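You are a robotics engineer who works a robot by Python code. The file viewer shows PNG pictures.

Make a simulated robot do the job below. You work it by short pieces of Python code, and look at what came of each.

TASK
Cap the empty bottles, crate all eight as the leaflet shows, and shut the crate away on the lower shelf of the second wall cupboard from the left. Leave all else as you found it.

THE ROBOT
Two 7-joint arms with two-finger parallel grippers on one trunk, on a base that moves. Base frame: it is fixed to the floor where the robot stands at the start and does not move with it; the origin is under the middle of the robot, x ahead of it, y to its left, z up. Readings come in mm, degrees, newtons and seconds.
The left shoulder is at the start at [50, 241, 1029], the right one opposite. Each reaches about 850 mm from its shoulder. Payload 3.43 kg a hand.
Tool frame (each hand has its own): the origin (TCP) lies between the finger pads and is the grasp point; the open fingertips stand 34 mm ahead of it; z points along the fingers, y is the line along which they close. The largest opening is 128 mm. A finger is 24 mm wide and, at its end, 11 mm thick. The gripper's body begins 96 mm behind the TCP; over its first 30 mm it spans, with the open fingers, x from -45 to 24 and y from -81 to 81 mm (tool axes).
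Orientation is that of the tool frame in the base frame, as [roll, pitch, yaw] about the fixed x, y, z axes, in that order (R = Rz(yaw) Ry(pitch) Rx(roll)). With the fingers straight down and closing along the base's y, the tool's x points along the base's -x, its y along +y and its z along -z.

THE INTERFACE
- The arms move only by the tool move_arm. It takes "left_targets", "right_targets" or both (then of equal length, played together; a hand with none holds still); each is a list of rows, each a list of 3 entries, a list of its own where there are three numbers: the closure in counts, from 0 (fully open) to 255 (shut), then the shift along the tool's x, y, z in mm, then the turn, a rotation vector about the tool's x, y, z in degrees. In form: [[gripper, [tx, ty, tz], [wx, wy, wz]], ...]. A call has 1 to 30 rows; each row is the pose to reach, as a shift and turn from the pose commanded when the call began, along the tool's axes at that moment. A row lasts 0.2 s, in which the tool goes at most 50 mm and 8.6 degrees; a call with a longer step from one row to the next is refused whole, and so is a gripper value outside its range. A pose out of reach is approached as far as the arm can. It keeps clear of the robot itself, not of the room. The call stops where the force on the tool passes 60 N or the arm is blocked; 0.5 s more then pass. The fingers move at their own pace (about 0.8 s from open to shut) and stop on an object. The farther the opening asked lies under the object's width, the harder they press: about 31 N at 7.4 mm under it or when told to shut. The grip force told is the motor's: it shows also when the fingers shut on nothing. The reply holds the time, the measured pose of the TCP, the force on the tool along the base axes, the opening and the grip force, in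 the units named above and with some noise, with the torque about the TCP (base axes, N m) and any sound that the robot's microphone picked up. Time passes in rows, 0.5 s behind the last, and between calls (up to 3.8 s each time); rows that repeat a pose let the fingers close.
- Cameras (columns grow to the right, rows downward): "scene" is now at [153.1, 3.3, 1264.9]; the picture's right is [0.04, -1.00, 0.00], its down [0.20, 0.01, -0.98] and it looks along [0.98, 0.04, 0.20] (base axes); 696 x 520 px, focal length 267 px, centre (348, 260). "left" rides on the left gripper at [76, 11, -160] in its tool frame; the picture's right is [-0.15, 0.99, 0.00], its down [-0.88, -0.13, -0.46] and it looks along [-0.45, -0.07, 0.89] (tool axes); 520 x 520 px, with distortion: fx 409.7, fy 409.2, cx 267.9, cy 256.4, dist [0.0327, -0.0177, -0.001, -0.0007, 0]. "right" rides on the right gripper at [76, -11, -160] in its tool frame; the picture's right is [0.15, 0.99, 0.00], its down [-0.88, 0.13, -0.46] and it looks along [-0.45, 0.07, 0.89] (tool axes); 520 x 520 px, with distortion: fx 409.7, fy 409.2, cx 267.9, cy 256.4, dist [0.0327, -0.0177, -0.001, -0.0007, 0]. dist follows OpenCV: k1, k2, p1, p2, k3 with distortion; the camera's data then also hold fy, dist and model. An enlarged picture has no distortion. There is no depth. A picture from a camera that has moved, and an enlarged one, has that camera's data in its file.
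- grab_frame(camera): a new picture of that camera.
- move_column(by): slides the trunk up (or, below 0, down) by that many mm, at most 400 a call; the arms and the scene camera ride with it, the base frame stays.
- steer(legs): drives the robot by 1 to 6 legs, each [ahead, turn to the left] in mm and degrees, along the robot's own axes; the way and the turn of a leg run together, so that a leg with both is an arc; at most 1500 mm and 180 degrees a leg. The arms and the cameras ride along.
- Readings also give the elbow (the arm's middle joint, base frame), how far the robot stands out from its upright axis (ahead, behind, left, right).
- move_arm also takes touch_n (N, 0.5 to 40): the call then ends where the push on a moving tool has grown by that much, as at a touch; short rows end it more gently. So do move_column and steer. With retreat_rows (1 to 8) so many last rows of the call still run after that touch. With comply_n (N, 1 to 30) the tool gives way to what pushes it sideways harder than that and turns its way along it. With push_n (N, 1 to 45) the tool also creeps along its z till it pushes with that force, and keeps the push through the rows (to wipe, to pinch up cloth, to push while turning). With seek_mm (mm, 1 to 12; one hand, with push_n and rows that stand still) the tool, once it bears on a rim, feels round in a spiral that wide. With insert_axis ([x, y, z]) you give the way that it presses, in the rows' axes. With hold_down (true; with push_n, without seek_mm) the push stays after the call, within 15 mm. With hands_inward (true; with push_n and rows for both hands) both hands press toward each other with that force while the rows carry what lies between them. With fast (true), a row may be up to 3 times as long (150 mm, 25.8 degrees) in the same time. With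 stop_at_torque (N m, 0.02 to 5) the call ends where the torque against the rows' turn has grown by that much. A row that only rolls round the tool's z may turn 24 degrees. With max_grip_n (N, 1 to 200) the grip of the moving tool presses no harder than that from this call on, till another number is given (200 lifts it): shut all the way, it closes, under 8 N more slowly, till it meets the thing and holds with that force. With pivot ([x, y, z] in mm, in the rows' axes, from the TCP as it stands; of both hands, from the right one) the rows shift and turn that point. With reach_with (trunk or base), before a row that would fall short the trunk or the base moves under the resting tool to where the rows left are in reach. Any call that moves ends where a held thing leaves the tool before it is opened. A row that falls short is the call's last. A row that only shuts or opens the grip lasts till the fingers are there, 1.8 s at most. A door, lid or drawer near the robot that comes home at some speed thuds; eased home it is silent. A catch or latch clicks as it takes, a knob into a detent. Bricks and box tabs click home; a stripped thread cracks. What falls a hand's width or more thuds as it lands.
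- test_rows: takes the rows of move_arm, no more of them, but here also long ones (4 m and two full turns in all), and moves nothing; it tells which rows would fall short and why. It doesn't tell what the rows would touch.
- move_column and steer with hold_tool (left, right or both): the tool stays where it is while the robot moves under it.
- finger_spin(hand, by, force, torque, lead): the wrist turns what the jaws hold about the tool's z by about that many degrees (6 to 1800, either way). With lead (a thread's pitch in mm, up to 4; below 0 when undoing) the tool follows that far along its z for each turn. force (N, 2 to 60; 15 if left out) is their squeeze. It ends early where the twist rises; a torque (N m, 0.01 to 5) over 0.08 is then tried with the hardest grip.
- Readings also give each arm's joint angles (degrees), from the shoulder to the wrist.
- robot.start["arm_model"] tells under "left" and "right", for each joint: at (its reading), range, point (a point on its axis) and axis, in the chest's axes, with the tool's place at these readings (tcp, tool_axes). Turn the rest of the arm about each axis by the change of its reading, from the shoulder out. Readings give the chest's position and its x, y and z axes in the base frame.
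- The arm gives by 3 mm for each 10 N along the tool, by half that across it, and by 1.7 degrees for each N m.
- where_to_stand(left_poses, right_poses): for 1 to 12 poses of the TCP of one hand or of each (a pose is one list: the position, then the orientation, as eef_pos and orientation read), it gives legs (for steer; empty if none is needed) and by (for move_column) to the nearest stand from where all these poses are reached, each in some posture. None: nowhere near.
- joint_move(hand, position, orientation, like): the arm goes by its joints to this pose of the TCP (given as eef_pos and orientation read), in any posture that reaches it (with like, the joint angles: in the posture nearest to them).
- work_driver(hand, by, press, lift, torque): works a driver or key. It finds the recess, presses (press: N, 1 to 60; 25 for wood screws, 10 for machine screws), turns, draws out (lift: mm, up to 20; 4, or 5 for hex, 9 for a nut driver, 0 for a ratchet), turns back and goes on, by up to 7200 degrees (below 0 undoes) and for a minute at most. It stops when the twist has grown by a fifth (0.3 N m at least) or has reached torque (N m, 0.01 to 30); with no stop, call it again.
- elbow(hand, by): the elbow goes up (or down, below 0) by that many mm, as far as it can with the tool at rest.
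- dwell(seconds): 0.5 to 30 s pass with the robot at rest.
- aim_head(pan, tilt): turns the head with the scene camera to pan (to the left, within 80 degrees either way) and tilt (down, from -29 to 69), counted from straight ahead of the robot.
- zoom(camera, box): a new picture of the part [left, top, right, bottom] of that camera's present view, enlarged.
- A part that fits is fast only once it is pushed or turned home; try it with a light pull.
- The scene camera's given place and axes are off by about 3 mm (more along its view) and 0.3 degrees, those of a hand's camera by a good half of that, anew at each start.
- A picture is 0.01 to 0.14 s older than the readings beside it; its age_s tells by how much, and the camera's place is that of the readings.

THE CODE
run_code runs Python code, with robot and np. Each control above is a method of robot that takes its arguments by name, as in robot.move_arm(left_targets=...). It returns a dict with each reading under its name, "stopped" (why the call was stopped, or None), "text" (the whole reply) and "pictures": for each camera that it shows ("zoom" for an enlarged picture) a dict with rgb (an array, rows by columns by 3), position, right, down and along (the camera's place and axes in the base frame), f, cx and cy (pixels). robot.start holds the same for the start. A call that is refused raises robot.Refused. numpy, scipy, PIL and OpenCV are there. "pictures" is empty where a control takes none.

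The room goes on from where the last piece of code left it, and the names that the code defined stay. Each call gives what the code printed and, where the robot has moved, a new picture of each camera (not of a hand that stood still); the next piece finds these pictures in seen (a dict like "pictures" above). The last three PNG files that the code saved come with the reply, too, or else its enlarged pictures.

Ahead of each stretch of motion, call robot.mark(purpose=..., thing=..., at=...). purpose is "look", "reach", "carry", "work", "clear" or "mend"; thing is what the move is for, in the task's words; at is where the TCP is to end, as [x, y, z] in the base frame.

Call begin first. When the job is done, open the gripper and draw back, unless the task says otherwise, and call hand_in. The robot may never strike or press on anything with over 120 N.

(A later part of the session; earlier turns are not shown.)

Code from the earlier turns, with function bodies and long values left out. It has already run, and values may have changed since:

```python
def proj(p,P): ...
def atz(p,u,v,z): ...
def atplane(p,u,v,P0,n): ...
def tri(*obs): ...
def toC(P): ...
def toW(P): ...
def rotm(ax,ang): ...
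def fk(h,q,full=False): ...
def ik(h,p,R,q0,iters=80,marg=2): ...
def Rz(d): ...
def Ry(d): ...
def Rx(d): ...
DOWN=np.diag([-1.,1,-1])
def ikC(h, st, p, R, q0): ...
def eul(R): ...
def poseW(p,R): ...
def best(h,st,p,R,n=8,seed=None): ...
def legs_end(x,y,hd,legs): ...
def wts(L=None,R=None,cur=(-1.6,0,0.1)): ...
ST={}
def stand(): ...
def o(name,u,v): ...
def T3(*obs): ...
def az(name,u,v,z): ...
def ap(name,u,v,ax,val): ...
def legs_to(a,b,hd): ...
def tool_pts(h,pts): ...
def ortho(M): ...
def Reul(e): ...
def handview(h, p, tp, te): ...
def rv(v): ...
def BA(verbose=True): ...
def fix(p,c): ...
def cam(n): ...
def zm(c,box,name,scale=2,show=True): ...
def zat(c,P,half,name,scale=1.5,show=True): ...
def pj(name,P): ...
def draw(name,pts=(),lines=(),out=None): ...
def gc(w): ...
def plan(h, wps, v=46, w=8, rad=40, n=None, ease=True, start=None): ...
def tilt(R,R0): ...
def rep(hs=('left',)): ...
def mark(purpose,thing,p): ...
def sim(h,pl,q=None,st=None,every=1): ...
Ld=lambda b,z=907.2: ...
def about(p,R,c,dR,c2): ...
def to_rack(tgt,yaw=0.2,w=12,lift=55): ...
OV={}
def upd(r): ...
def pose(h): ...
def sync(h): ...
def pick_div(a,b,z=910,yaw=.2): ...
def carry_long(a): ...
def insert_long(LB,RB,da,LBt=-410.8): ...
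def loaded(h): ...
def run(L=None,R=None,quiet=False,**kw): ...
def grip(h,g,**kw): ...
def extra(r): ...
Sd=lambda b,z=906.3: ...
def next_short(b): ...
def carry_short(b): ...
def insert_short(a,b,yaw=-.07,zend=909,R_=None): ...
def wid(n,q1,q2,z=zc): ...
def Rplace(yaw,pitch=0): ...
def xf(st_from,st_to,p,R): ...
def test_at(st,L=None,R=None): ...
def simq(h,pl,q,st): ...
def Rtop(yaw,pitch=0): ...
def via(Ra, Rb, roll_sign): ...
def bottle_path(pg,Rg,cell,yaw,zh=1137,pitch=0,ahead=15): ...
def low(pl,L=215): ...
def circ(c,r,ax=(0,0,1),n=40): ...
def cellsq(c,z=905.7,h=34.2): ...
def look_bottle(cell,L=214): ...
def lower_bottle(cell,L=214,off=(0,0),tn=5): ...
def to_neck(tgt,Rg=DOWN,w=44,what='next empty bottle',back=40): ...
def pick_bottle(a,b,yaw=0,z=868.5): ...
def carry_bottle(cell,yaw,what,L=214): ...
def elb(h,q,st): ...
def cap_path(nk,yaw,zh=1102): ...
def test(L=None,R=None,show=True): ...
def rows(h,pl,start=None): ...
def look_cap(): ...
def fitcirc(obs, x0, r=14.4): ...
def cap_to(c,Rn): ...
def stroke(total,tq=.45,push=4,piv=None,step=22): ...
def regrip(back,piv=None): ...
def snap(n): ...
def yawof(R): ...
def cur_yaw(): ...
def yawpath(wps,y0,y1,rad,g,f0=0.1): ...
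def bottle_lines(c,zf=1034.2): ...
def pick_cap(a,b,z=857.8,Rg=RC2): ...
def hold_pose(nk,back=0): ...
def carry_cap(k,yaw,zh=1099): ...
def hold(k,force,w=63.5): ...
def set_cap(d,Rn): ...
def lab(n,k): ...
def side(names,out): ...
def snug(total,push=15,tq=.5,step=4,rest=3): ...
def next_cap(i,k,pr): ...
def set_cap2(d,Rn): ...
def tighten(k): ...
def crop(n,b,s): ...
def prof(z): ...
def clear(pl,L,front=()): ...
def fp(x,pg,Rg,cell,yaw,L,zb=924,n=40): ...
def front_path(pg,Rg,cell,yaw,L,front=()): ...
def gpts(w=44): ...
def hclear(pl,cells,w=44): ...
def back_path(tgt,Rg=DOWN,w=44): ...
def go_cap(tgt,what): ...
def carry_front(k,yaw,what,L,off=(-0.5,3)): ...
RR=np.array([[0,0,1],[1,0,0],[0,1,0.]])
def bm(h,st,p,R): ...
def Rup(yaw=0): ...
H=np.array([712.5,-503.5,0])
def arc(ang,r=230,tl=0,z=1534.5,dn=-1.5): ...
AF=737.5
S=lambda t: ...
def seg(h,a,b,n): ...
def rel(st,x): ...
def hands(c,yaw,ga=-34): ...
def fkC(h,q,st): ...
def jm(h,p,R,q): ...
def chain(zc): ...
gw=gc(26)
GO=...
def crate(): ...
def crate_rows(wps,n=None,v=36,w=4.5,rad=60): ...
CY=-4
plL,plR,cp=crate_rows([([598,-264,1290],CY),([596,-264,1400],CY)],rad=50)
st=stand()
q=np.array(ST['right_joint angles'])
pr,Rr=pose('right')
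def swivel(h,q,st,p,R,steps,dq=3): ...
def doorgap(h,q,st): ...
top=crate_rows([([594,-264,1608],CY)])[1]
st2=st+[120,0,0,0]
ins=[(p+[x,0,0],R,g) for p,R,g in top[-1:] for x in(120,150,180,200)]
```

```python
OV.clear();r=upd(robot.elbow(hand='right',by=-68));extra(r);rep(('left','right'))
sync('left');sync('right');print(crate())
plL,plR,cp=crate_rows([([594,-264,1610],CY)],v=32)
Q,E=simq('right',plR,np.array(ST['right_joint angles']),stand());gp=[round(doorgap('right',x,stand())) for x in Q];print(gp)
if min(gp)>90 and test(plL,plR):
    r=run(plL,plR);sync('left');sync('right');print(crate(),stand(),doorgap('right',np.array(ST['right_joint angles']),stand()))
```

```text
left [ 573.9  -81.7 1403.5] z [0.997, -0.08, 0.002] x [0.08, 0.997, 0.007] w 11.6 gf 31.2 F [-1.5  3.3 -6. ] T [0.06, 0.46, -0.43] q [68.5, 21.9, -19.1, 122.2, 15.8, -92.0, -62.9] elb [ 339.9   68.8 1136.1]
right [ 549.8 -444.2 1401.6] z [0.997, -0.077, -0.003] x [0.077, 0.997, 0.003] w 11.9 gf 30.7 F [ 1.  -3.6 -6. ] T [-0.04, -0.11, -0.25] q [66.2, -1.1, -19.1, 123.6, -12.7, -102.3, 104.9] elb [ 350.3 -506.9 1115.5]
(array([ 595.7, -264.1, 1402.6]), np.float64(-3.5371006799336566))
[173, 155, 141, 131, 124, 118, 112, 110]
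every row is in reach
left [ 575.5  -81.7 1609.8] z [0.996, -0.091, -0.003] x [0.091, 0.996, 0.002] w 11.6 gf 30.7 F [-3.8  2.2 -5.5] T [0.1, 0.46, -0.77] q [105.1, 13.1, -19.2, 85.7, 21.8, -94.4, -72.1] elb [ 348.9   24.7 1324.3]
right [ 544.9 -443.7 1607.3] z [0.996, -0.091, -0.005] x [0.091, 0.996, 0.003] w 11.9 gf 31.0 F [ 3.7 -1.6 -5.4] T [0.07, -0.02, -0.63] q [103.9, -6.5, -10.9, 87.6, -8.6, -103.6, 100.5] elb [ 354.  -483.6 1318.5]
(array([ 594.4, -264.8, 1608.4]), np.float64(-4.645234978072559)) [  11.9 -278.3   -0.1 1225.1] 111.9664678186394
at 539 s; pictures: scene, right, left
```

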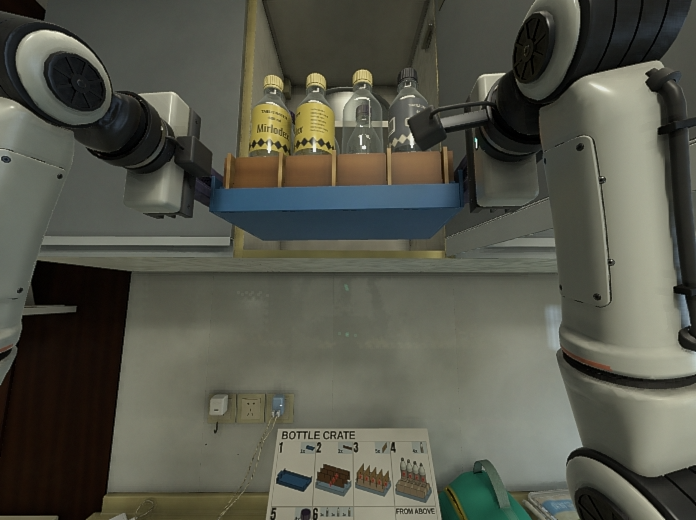

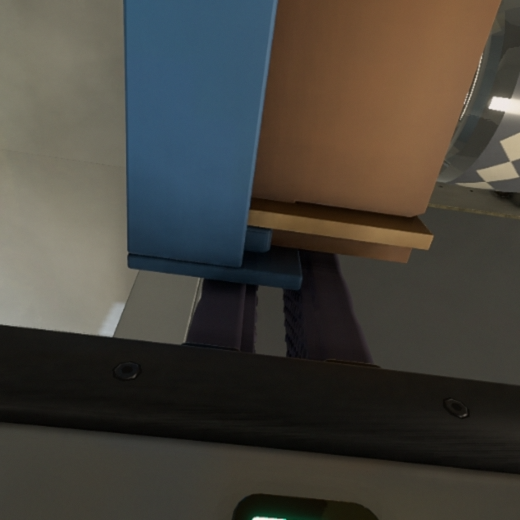

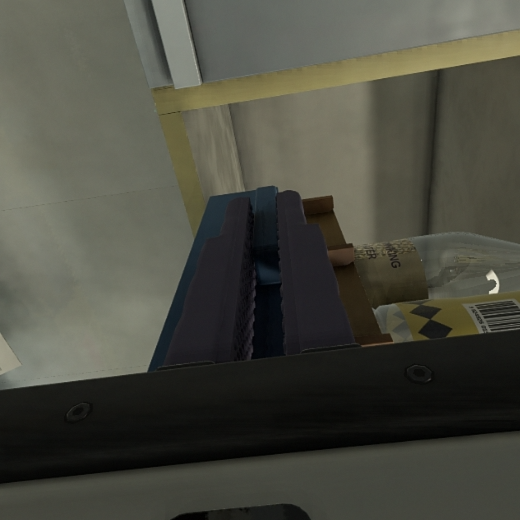

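```python
c,y=crate();Y=Rz(y)
bot=[c+Y@[x*92.5,s*165.5,-42.5] for x,s in((-1,1),(1,1),(1,-1),(-1,-1),(-1,1))]
op=[[AF,-54,1853],[AF,-54,1553],[AF,-487,1553],[AF,-487,1853]]
zm('scene',[190,130,510,290],'cS',2,show=False);draw('cS',[],[bot,op])
zm('left',[110,60,370,320],'cL',1.7,show=False);draw('cL',[],[bot,op])
print(np.array(bot))
```

```text
[[ 515.6  -92.4 1565.9]
 [ 700.  -107.3 1565.9]
 [ 673.2 -437.3 1565.9]
 [ 488.8 -422.3 1565.9]
 [ 515.6  -92.4 1565.9]]
at 539 s; pictures: cS.png, cL.png
```

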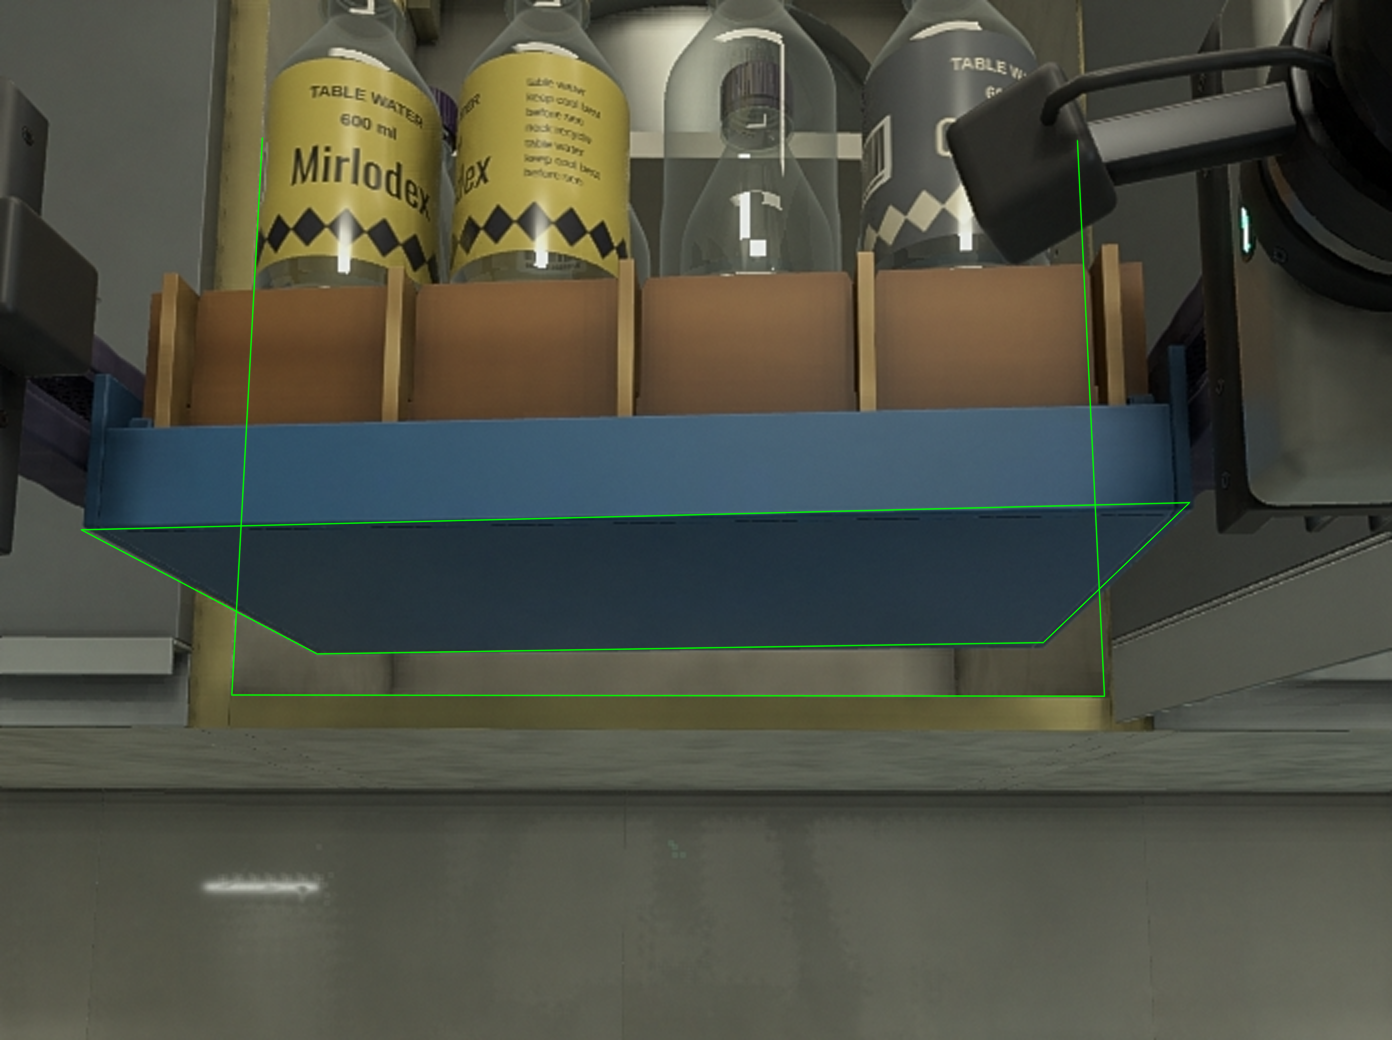

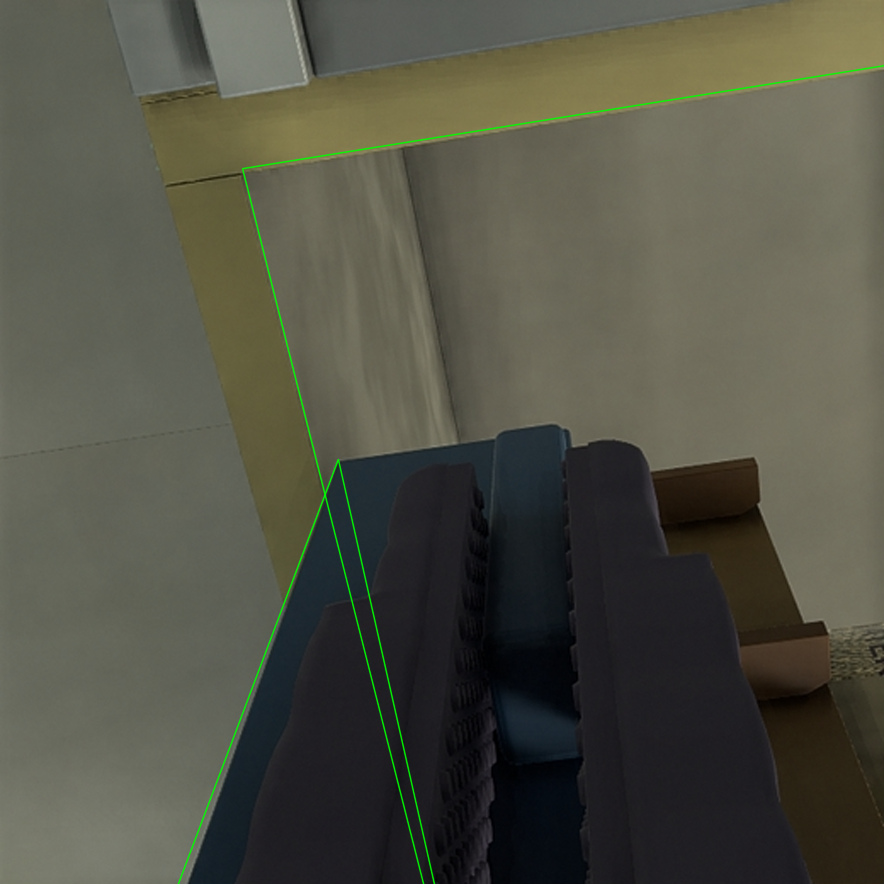

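```python
OV.clear();r=upd(robot.steer(legs=[[130,0]],touch_n=8));extra(r);rep(('left','right'));sync('left');sync('right');print(crate(),stand(),doorgap('right',np.array(ST['right_joint angles']),stand()))
c,y=crate();Y=Rz(y);bot=[c+Y@[x*92.5,s*165.5,-42.5] for x,s in((-1,1),(1,1),(1,-1),(-1,-1),(-1,1))]
zm('left',[110,20,370,280],'cL',1.5,show=False);draw('cL',[],[bot,op])
```

```text
left [ 705.5  -83.2 1608.3] z [0.996, -0.094, -0.003] x [0.094, 0.996, 0.003] w 11.6 gf 31.1 F [-4.1  1.9 -5.8] T [0.08, 0.43, -0.8] q [105.0, 13.1, -19.2, 85.7, 21.8, -94.5, -72.1] elb [ 480.6   24.3 1322.9]
right [ 674.6 -445.7 1607.8] z [0.996, -0.092, -0.005] x [0.092, 0.996, 0.003] w 11.9 gf 31.1 F [ 3.4 -1.  -4.2] T [0.1, -0.04, -0.52] q [103.8, -6.5, -10.9, 87.7, -8.6, -103.6, 100.5] elb [ 484.7 -486.2 1314.2]
(array([ 724. , -266.4, 1608.3]), np.float64(-4.658500216814731)) [ 140.4 -278.3   -0.7 1224.6] 86.37008185800094
at 542 s; pictures: scene, right, left, cL.png
```

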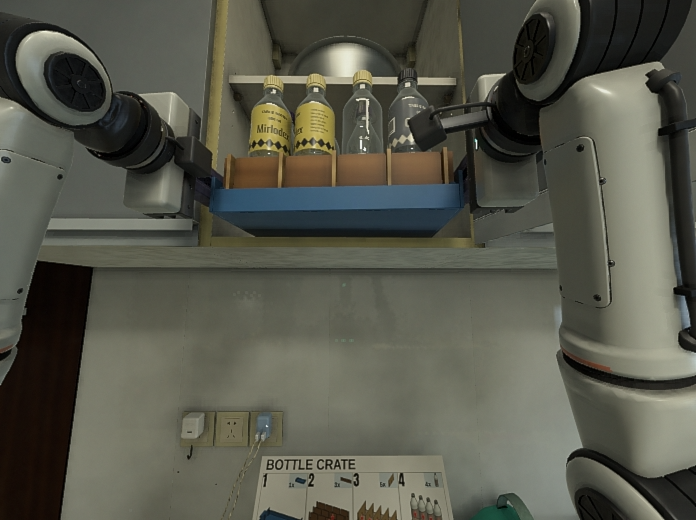

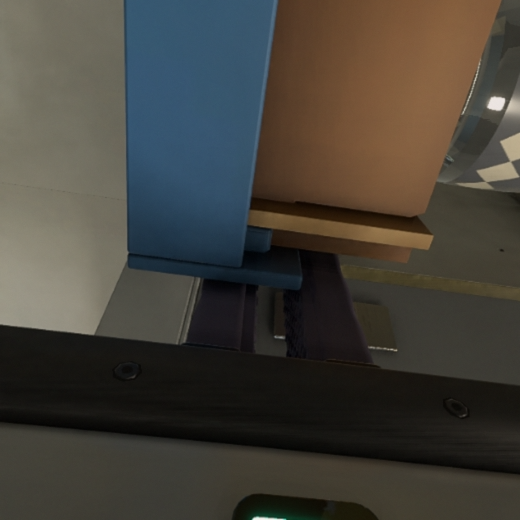

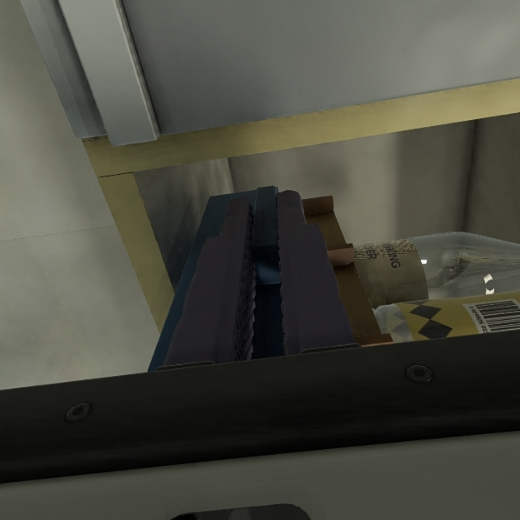

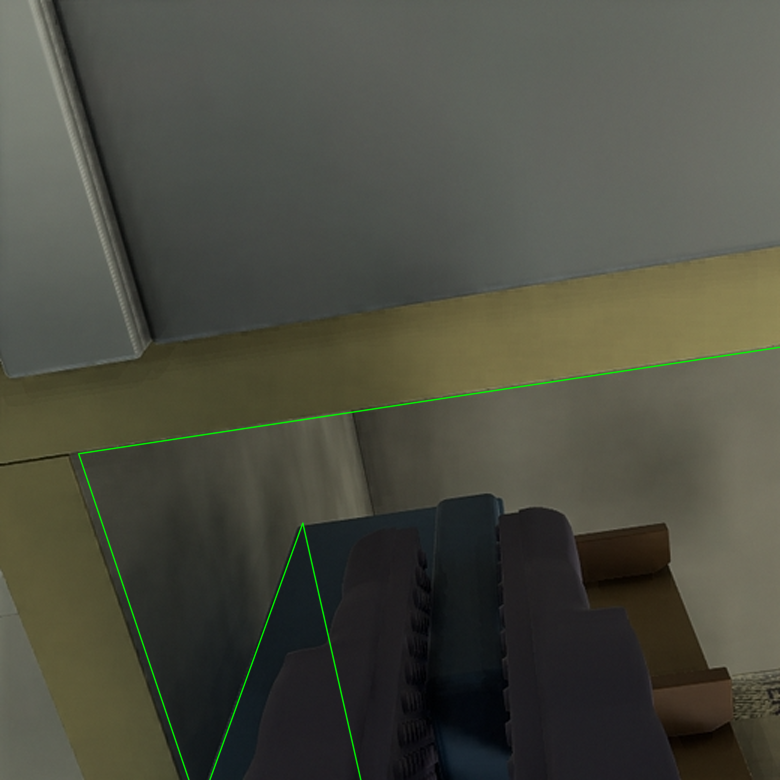

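```python
plL,plR,cp=crate_rows([([796,-266.5,1604],-4.2)],n=6)
if test(plL,plR):
    r=run(plL,plR,touch_n=6)
    if not r['stopped']:
        sync('left');sync('right');c,y=crate();print(c,y)
        plL,plR,cp=crate_rows([([c[0],c[1],1592.5],y)],n=6,rad=0)
        r=run(plL,plR,touch_n=5);sync('left');sync('right');print(crate())
```

```text
every row is in reach
left [ 775.9  -84.3 1603.1] z [0.996, -0.087, 0.0] x [0.087, 0.996, -0.0] w 11.6 gf 31.2 F [-0.6 -1.3 -5. ] T [-0.02, 0.48, -0.21] q [104.3, 11.5, -21.1, 73.2, 20.0, -81.8, -74.2] elb [ 484.1   12.3 1319.7]
right [ 746.9 -447.3 1602.7] z [0.996, -0.085, -0.003] x [0.085, 0.996, -0.0] w 11.9 gf 30.8 F [-0.8  1.7 -7.2] T [-0.14, -0.1, 0.21] q [102.4, -6.3, -9.9, 75.6, -8.2, -90.0, 101.2] elb [ 483.3 -486.2 1310.8]
[ 795.2 -267.4 1602.9] -4.167221891878872
  >> stopped in row 6 (right hand): the force on the tool changed by as much as was asked; the commanded pose now lies on the row's line, as far along as the tool got
left [ 773.6  -84.1 1595.6] z [0.997, -0.082, 0.0] x [0.082, 0.997, 0.0] w 11.6 gf 31.0 F [ 1.5 -0.3 -0.3] T [-0.07, 0.15, -0.16] q [102.8, 12.0, -21.1, 75.3, 19.8, -82.1, -73.7] elb [ 486.5   16.  1308.3]
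right [ 746.8 -446.9 1596. ] z [0.996, -0.084, -0.003] x [0.084, 0.996, -0.0] w 11.9 gf 31.0 F [-0.2 -0.3 -5.1] T [-0.08, -0.52, 0.22] q [100.9, -6.3, -10.0, 77.4, -8.4, -90.1, 101.2] elb [ 486.4 -482.2 1302.6]
(array([ 794.7, -267.2, 1595.8]), np.float64(-3.9883404152563275))
at 547 s; pictures: scene, right, left
```

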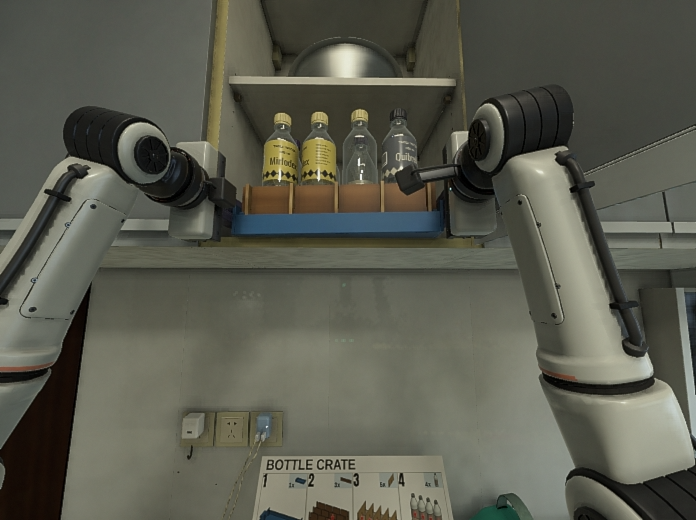

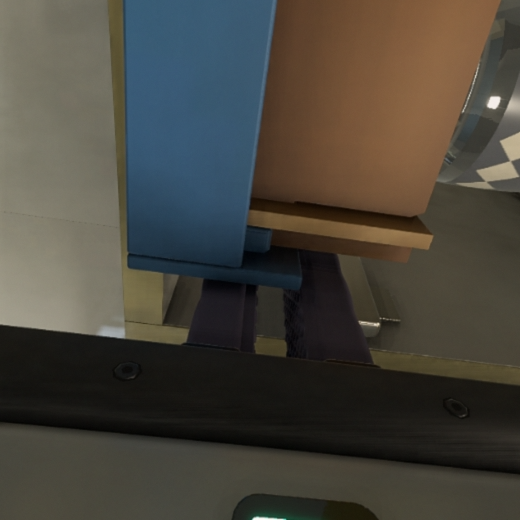

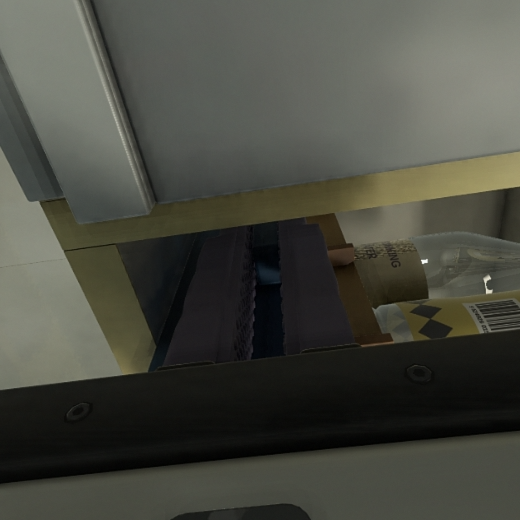

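```python
c,y=crate();Y=Rz(y);P={}
for h,s in(('left',1),('right',-1)):
    p,R=pose(h);q=p-108*R[:,2];tip=c+Y@[-92.5,s*112,0];e=np.array([tip[0]-34-14,tip[1],1571])
    a=plan(h,[(q,R,gw),(e,RR,255)],v=24,rad=8,n=11)
    P[h]=[(p,R,gw)]*2+[(x,y_,gw if i<6 else 255) for i,(x,y_,_) in enumerate(a)]+[(e,RR,255)]
    print(h,[(np.round(Y.T@(x+34*y_[:,2]-c),0)).tolist() for x,y_,_ in a])
if test(P['left'],P['right']):
    mark('reach','crate front, to push it in',P['left'][-1][0]);r=run(P['left'],P['right'])
    print(sync('left')[0],sync('right')[0]);bot=[c+Y@[x*92.5,s*165.5,-42.5] for x,s in((-1,1),(1,1),(1,-1),(-1,-1),(-1,1))]
    zm('scene',[190,90,510,280],'cS',2,show=False);draw('cS',[],[bot,op])
```

```text
left [[-8.0, 181.0, -0.0], [-27.0, 181.0, -0.0], [-45.0, 181.0, -0.0], [-63.0, 181.0, -1.0], [-81.0, 182.0, -1.0], [-100.0, 182.0, -1.0], [-107.0, 169.0, -5.0], [-107.0, 153.0, -11.0], [-107.0, 136.0, -16.0], [-107.0, 119.0, -22.0], [-106.0, 111.0, -25.0]]
right [[-10.0, -183.0, 0.0], [-27.0, -183.0, 0.0], [-45.0, -183.0, 0.0], [-62.0, -182.0, 0.0], [-80.0, -182.0, 0.0], [-97.0, -182.0, 0.0], [-108.0, -173.0, -3.0], [-108.0, -156.0, -9.0], [-107.0, -139.0, -15.0], [-107.0, -122.0, -22.0], [-106.0, -113.0, -25.0]]
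every row is in reach
left [ 661.  -148.  1572.1] z [1.0, -0.005, -0.002] x [0.005, 1.0, 0.0] w 0.0 gf 24.5 F [-0.6  0.2  0. ] T [0.01, -0.0, 0.02] q [103.9, 8.5, -28.2, 97.2, 14.2, -105.5, -60.2] elb [ 485.6   -6.7 1314.5]
right [ 644.9 -373.4 1570.7] z [1.0, -0.002, -0.003] x [0.002, 1.0, 0.002] w 0.0 gf 24.2 F [-0.2  0.3  0. ] T [-0.03, -0.02, 0.0] q [98.8, -14.0, -14.6, 96.0, -11.3, -108.0, 103.4] elb [ 483.1 -444.1 1288.5]
[ 660.8 -148.1 1571.7] [ 645.  -372.8 1570.7]
at 552 s; pictures: scene, right, left, cS.png
```

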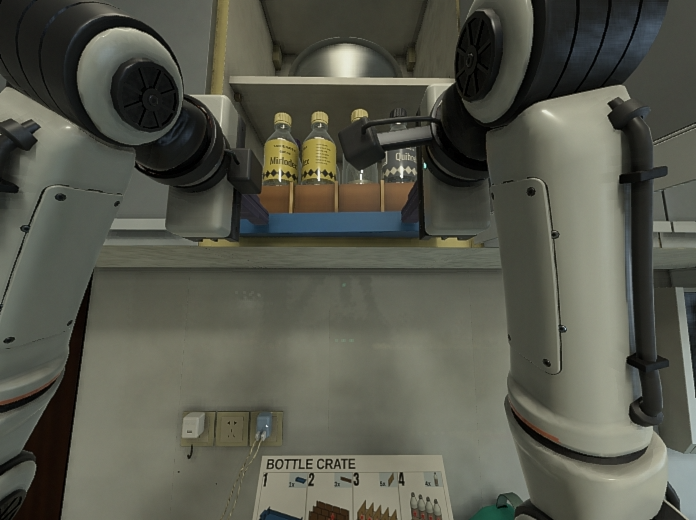

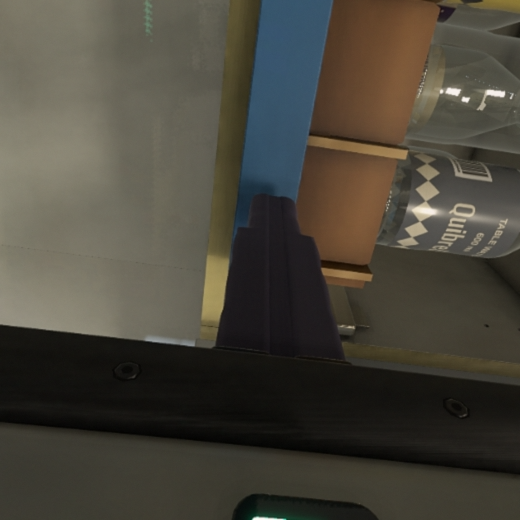

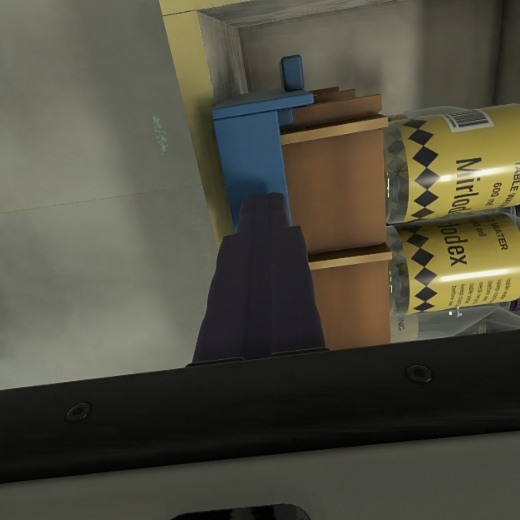

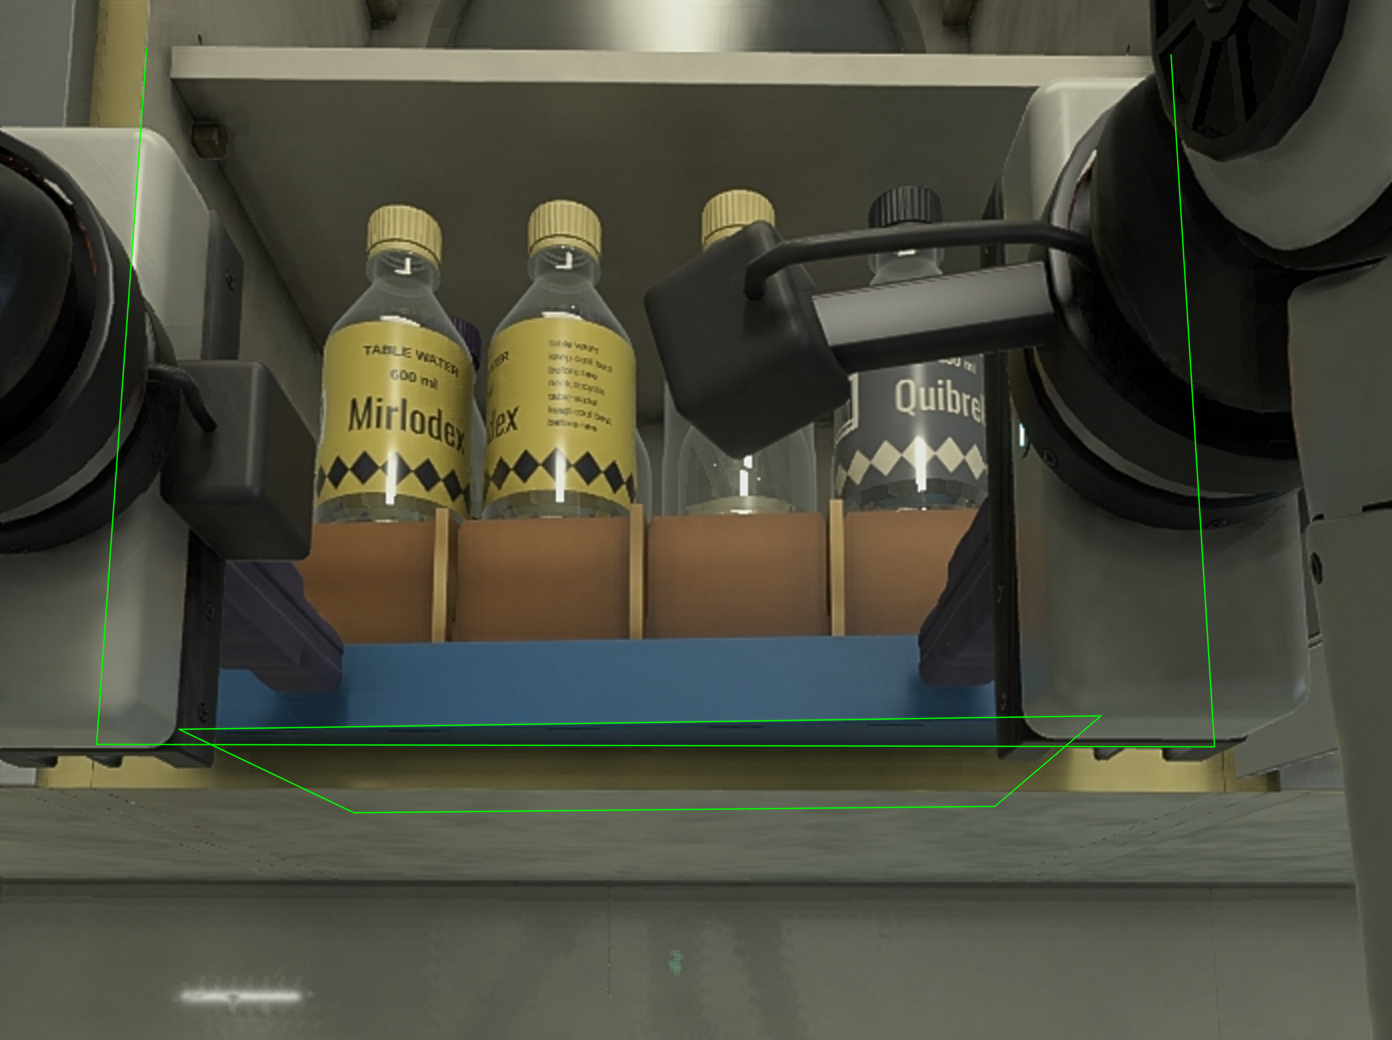

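```python
mark('work','push the crate fully onto the shelf',[728,-150,1571.5])
plL=plan('left',[([728,-150,1571.5],RR,255)],n=7,ease=False);plR=plan('right',[([728,-374,1571.5],RR,255)],n=7,ease=False)
if test(plL,plR):
    r=run(plL,plR,touch_n=16);print(sync('left')[0],sync('right')[0]);zm('left',[100,0,420,320],'cL',1.5)
```

```text
every row is in reach
left [ 726.1 -149.7 1571.6] z [1.0, 0.005, -0.002] x [-0.005, 1.0, 0.002] w 0.0 gf 24.2 F [-1.4 -0.7 -1.2] T [0.01, 0.02, -0.01] q [102.5, 7.8, -30.1, 86.1, 12.4, -93.6, -61.1] elb [ 490.    -9.3 1307.8]
right [ 725.9 -372.7 1571.8] z [1.0, -0.003, -0.002] x [0.003, 1.0, 0.002] w 0.0 gf 24.1 F [-0.3 -1.3  1.2] T [0.04, -0.0, 0.02] q [97.3, -12.5, -13.6, 82.6, -10.0, -92.7, 104.9] elb [ 487.5 -449.9 1281.2]
[ 726.3 -150.2 1571.5] [ 726.4 -372.3 1571.3]
at 556 s; pictures: scene, right, left, cL.png
```

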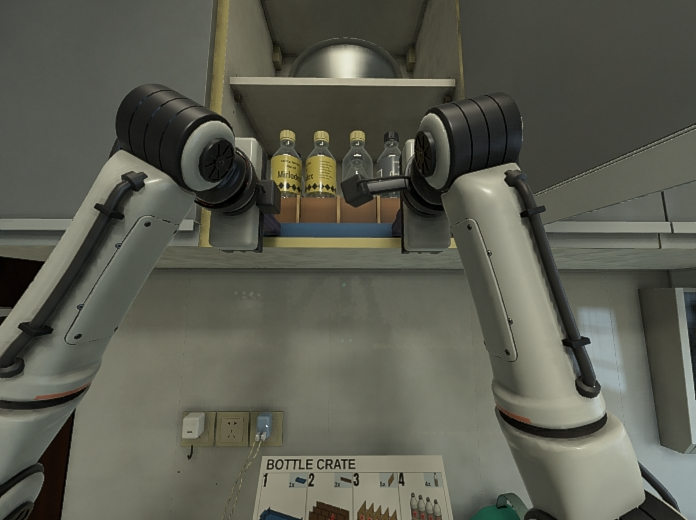

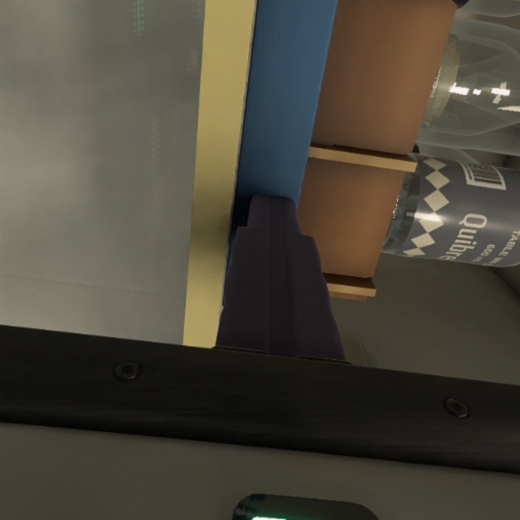

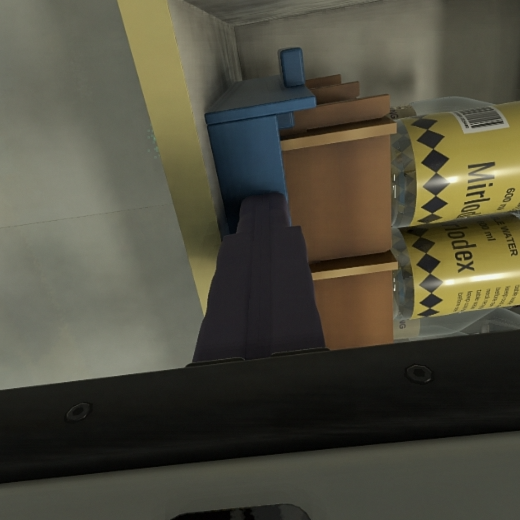

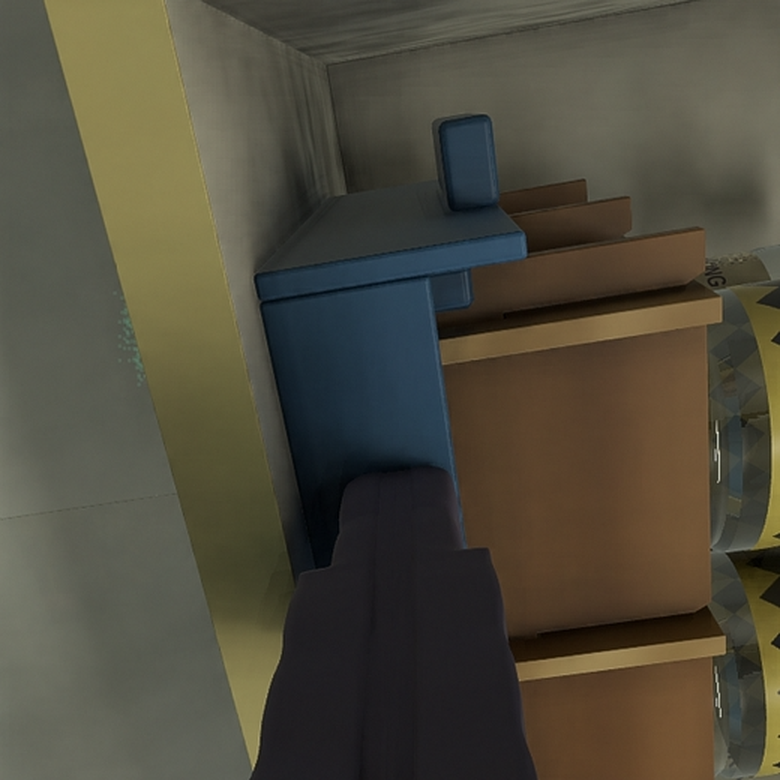

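```python
DA=100.6
def arcR(ang,r=205,z=1534.5,dn=-1.5):
    return H+Rz(ang)@np.array([dn,r,z]),Rup(ang+180),gc(10.5)
def roomgap(pl,w=10):
    out=[]
    for p,R,g in pl:
        G=gpts(w);G=np.r_[G,G*[1,-1,1]];X=p+G@R.T;D=(X-H)@Rz(DA)
        def box(X,lo,hi): return np.linalg.norm(np.maximum(np.maximum(np.array(lo)-X,X-np.array(hi)),0),axis=1).min()
        out.append((round(box(D,[0,0,1535],[23,465,2300])),round(min(box(X,[737,-900,1535],[1050,500,1553]),box(X,[711,-40,1535],[1050,500,2300]),box(X,[711,-900,1535],[1050,-487,2300])))))
    return out
sync('left');sync('right')
Rq=lambda pitch,roll:Ry(-pitch)@RR@Rz(roll)
hov=arcR(DA,z=1484);print(hov[0],np.abs(Rq(90,DA)-hov[1]).max())
plR=plan('right',[([668,-374,1566],Rq(8,0),255),([610,-392,1490],Rq(45,25),255),([535,-470,1452],Rq(80,75),gc(10.5)),(hov[0]-[0,0,18],hov[1],gc(10.5)),hov],rad=[25,50,50,10])
plL=plan('left',[([668,-148,1566],Rq(8,0),255),([640,-100,1450],Rq(10,0),gc(20)),([665,-20,1330],Rq(0,0),gc(40))],rad=[25,60],n=len(plR))
print(len(plR),roomgap(plR),roomgap(plL));test(plL,plR)
Q,E=simq('right',plR,np.array(ST['right_joint angles']),stand());print([round(doorgap('right',q,stand())) for q in Q]);qR=sim('right',plR,every=4);qL=sim('left',plL,every=6)
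S2=stand();S2[3]=1150
A=[arcR(t) for t in np.arange(100,-1,-10.)];sim('right',A,qR,S2,every=2);test_at(S2,None,plR[::2]+A)
```

```text
[ 511.3 -542.7 1484. ] 7.216449660063518e-16
20 [(80, 2), (84, 33), (78, 43), (71, 52), (64, 63), (63, 75), (73, 87), (78, 99), (74, 110), (70, 121), (65, 127), (61, 133), (57, 140), (54, 148), (51, 155), (47, 164), (42, 175), (39, 182), (34, 187), (17, 186)] [(297, 2), (300, 2), (304, 18), (311, 31), (318, 38), (326, 44), (333, 50), (340, 57), (349, 66), (356, 76), (365, 84), (373, 92), (383, 102), (393, 114), (403, 126), (413, 139), (424, 154), (435, 168), (446, 182), (452, 189)]
every row is in reach
[139, 150, 155, 166, 185, 208, 231, 248, 258, 268, 278, 288, 298, 305, 311, 314, 312, 309, 305, 288]
0 [ 704.5 -372.9 1569.3] [ 94.7 -12.4 -14.9  89.6 -10.9 -94.3 104.8] 0.0 [ 486.5 -452.5 1268.2]
4 [ 636.1 -384.  1524.3] [ 67.7  -9.  -21.8 121.7 -20.4 -74.8 117.1] 0.0 [ 476.5 -468.2 1125.5]
8 [ 596.6 -407.9 1485.3] [ 42.9  -5.9 -21.  130.6 -30.2 -36.4 140.5] 0.0 [ 410.3 -484.2 1011.8]
12 [ 559.3 -445.1 1464.6] [ 30.2  -6.7 -10.8 129.7 -20.7  -1.9 158.6] 0.0 [ 358.7 -482.4  968.4]
16 [ 525.4 -499.9 1457.9] [ 28.7  -1.   -4.  125.5   2.5  19.9 170. ] 0.0 [ 353.  -515.5  962. ]
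19 [ 511.3 -542.7 1484. ] [ 34.2  11.8  -3.1 123.   27.7  25.3 170. ] 0.0 [ 373.1 -584.7  984.3]
0 [ 717.8 -149.8 1570.7] [101.6   8.5 -30.2  89.3  11.8 -94.7 -60.4] 0.0 [ 491.2   -5.8 1303.3]
6 [ 655.2 -126.  1512.9] [  88.7   16.6  -29.6  117.2    8.6 -100.1  -56.2] 0.0 [ 493.6   37.6 1234.5]
12 [ 647.   -80.5 1421.7] [ 70.9  27.1 -24.8 133.1   9.9 -97.4 -54.1] 0.0 [ 464.5   92.3 1150. ]
18 [ 663.5  -24.7 1337. ] [ 52.2  37.3 -14.3 137.2  17.4 -88.6 -54.6] 0.0 [ 403.7  143.6 1086.7]
19 [ 665.  -20. 1330.] [ 50.5  38.1 -13.3 137.3  18.  -87.7 -54.7] 0.1 [ 397.6  147.3 1082.4]
0 [ 510.9 -540.6 1534.5] [ 57.8   5.5  -0.5 116.   29.5   6.9 165.8] 0.0 [ 458.1 -553.4 1002.8]
2 [ 510.4 -469.4 1534.5] [ 57.8  -6.7  -6.1 115.4  13.9   6.7 148. ] 0.0 [ 457.9 -485.3 1002.9]
4 [ 534.2 -402.3 1534.5] [ 58.3 -16.8 -10.  106.8  -0.5  13.4 131.7] 0.0 [ 449.6 -430.5 1011.4]
6 [ 579.6 -347.4 1534.5] [ 62.2 -21.  -12.   91.5   2.9  24.3 104. ] 0.0 [ 451.9 -408.5 1033.3]
8 [ 641.  -311.4 1534.5] [ 70.8 -21.  -12.7  70.4   8.6  37.9  80.1] 0.1 [ 466.2 -408.5 1073.9]
10 [ 711.  -298.5 1534.5] [ 85.3 -21.   -9.3  39.    9.2  55.8  63.9] 0.0 [ 476.8 -409.7 1146.1]
every row is in reach
at 556 s; pictures: scene
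```

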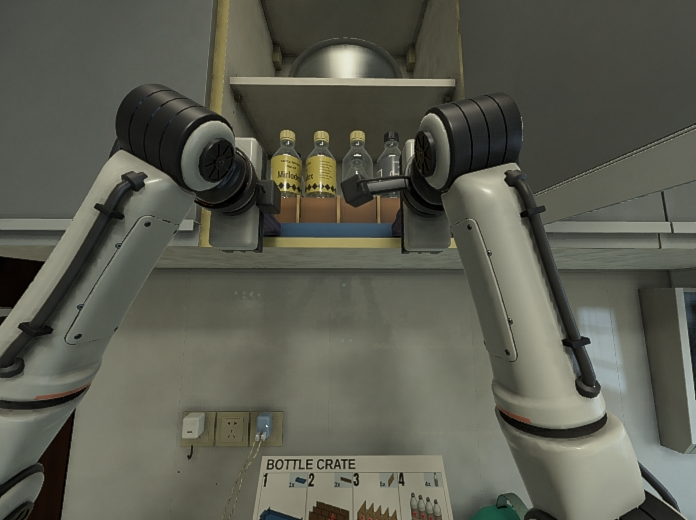

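```python
def arcR(ang,r=190,z=1534.5,dn=-1.0):
    return H+Rz(ang)@np.array([dn,r,z]),Rup(ang),gc(10.5)
hov=arcR(DA,z=1484)
plR=plan('right',[([668,-374,1567],Rq(8,0),255),([610,-392,1490],Rq(45,-20),gc(10.5)),([545,-470,1452],Rq(80,-60),gc(10.5)),(hov[0]-[0,0,18],hov[1],gc(10.5)),hov],rad=[25,50,50,10])
plL=plan('left',[([668,-148,1568],Rq(8,0),255),([640,-100,1450],Rq(10,0),gc(20)),([665,-20,1330],Rq(0,0),gc(40))],rad=[25,60],n=len(plR))
gR=roomgap(plR);print(len(plR),gR);qR=sim('right',plR,every=6)
A=[arcR(t) for t in np.arange(100,-1,-10.)];sim('right',A,qR,S2,every=5);test_at(S2,None,plR[::2]+A)
if min(x[0] for x in gR)>12 and test(plL,plR):
    mark('reach','cupboard door lip',arcR(DA)[0]);r=run(plL,plR)
    if not r['stopped']:
        OV.clear();r=upd(robot.move_column(by=-76,hold_tool='right'));extra(r);rep(('left','right'));print(stand(),sync('right')[0])
        zm('scene',[190,40,510,280],'cS',2);zm('right',[130,60,400,330],'dR',2)
```

```text
18 [(80, 2), (85, 33), (86, 44), (88, 54), (86, 65), (84, 77), (81, 90), (77, 102), (71, 110), (66, 118), (60, 122), (55, 128), (51, 135), (48, 143), (44, 155), (40, 164), (35, 172), (17, 171)]
0 [ 704.6 -372.9 1569.7] [ 94.8 -12.4 -14.9  89.5 -10.9 -94.3 104.8] 0.0 [ 486.4 -452.5 1268.6]
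6 [ 613.1 -396.2 1498.5] [ 61.    9.3 -34.7 127.7 -34.  -63.  109.1] 0.1 [ 463.3 -562.4 1089.6]
12 [ 558.6 -455.8 1461.1] [ 45.1  27.  -36.1 125.5 -90.7 -45.5 132. ] 0.0 [ 396.  -653.1 1037.1]
17 [ 525.9 -539.4 1484. ] [  45.3   41.4  -28.3  119.8 -108.9  -52.1  137.5] 0.0 [ 366.3 -720.6 1069. ]
0 [ 525.6 -537.5 1534.5] [ 65.   33.3 -23.9 112.9 -93.9 -35.5 125.8] 0.0 [ 431.2 -686.6 1055.2]
5 [ 566.3 -382.1 1534.5] [  72.9   10.   -37.8   98.  -106.5  -40.7   68.5] 0.0 [ 484.6 -565.6 1075. ]
10 [ 711.5 -313.5 1534.5] [  90.    -7.5  -43.9   42.2 -127.6  -61.1   51.1] 0.0 [ 492.7 -469.8 1164.3]
every row is in reach
every row is in reach
left [ 667.1  -20.4 1330.7] z [1.0, -0.005, 0.007] x [0.005, 1.0, 0.002] w 43.0 gf 0.0 F [ 0.3  0.2 -0.3] T [0.03, 0.05, -0.02] q [49.7, 37.3, -12.6, 136.7, 17.7, -86.4, -55.9] elb [ 396.4  144.7 1077. ]
right [ 529.3 -541.8 1483.4] z [0.0, -0.002, 1.0] x [0.982, 0.187, 0.0] w 9.6 gf 0.1 F [-0.3 -0.   0. ] T [-0.02, -0.02, 0.02] q [45.9, 42.5, -29.1, 119.3, -108.3, -53.3, 137.9] elb [ 368.  -723.1 1073.3]
left [ 667.8  -19.4 1255.1] z [1.0, -0.005, 0.007] x [0.005, 1.0, 0.002] w 40.0 gf 0.1 F [-0.2 -0.9 -0.7] T [0.01, -0.01, 0.01] q [49.7, 37.0, -12.4, 136.6, 17.7, -86.3, -56.2] elb [ 393.9  141.9 1001.2]
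right [ 529.2 -541.7 1484.4] z [-0.001, -0.004, 1.0] x [0.982, 0.189, 0.002] w 9.6 gf 0.0 F [0.1 0.6 0.4] T [0.03, -0.02, -0.02] q [57.9, 38.8, -26.9, 116.2, -98.7, -43.6, 131.9] elb [ 403.8 -710.8 1030.8]
[ 138.8 -279.2   -0.7 1149.7] [ 528.7 -541.7 1484.4]
at 562 s; pictures: scene, right, left, cS.png, dR.png
```

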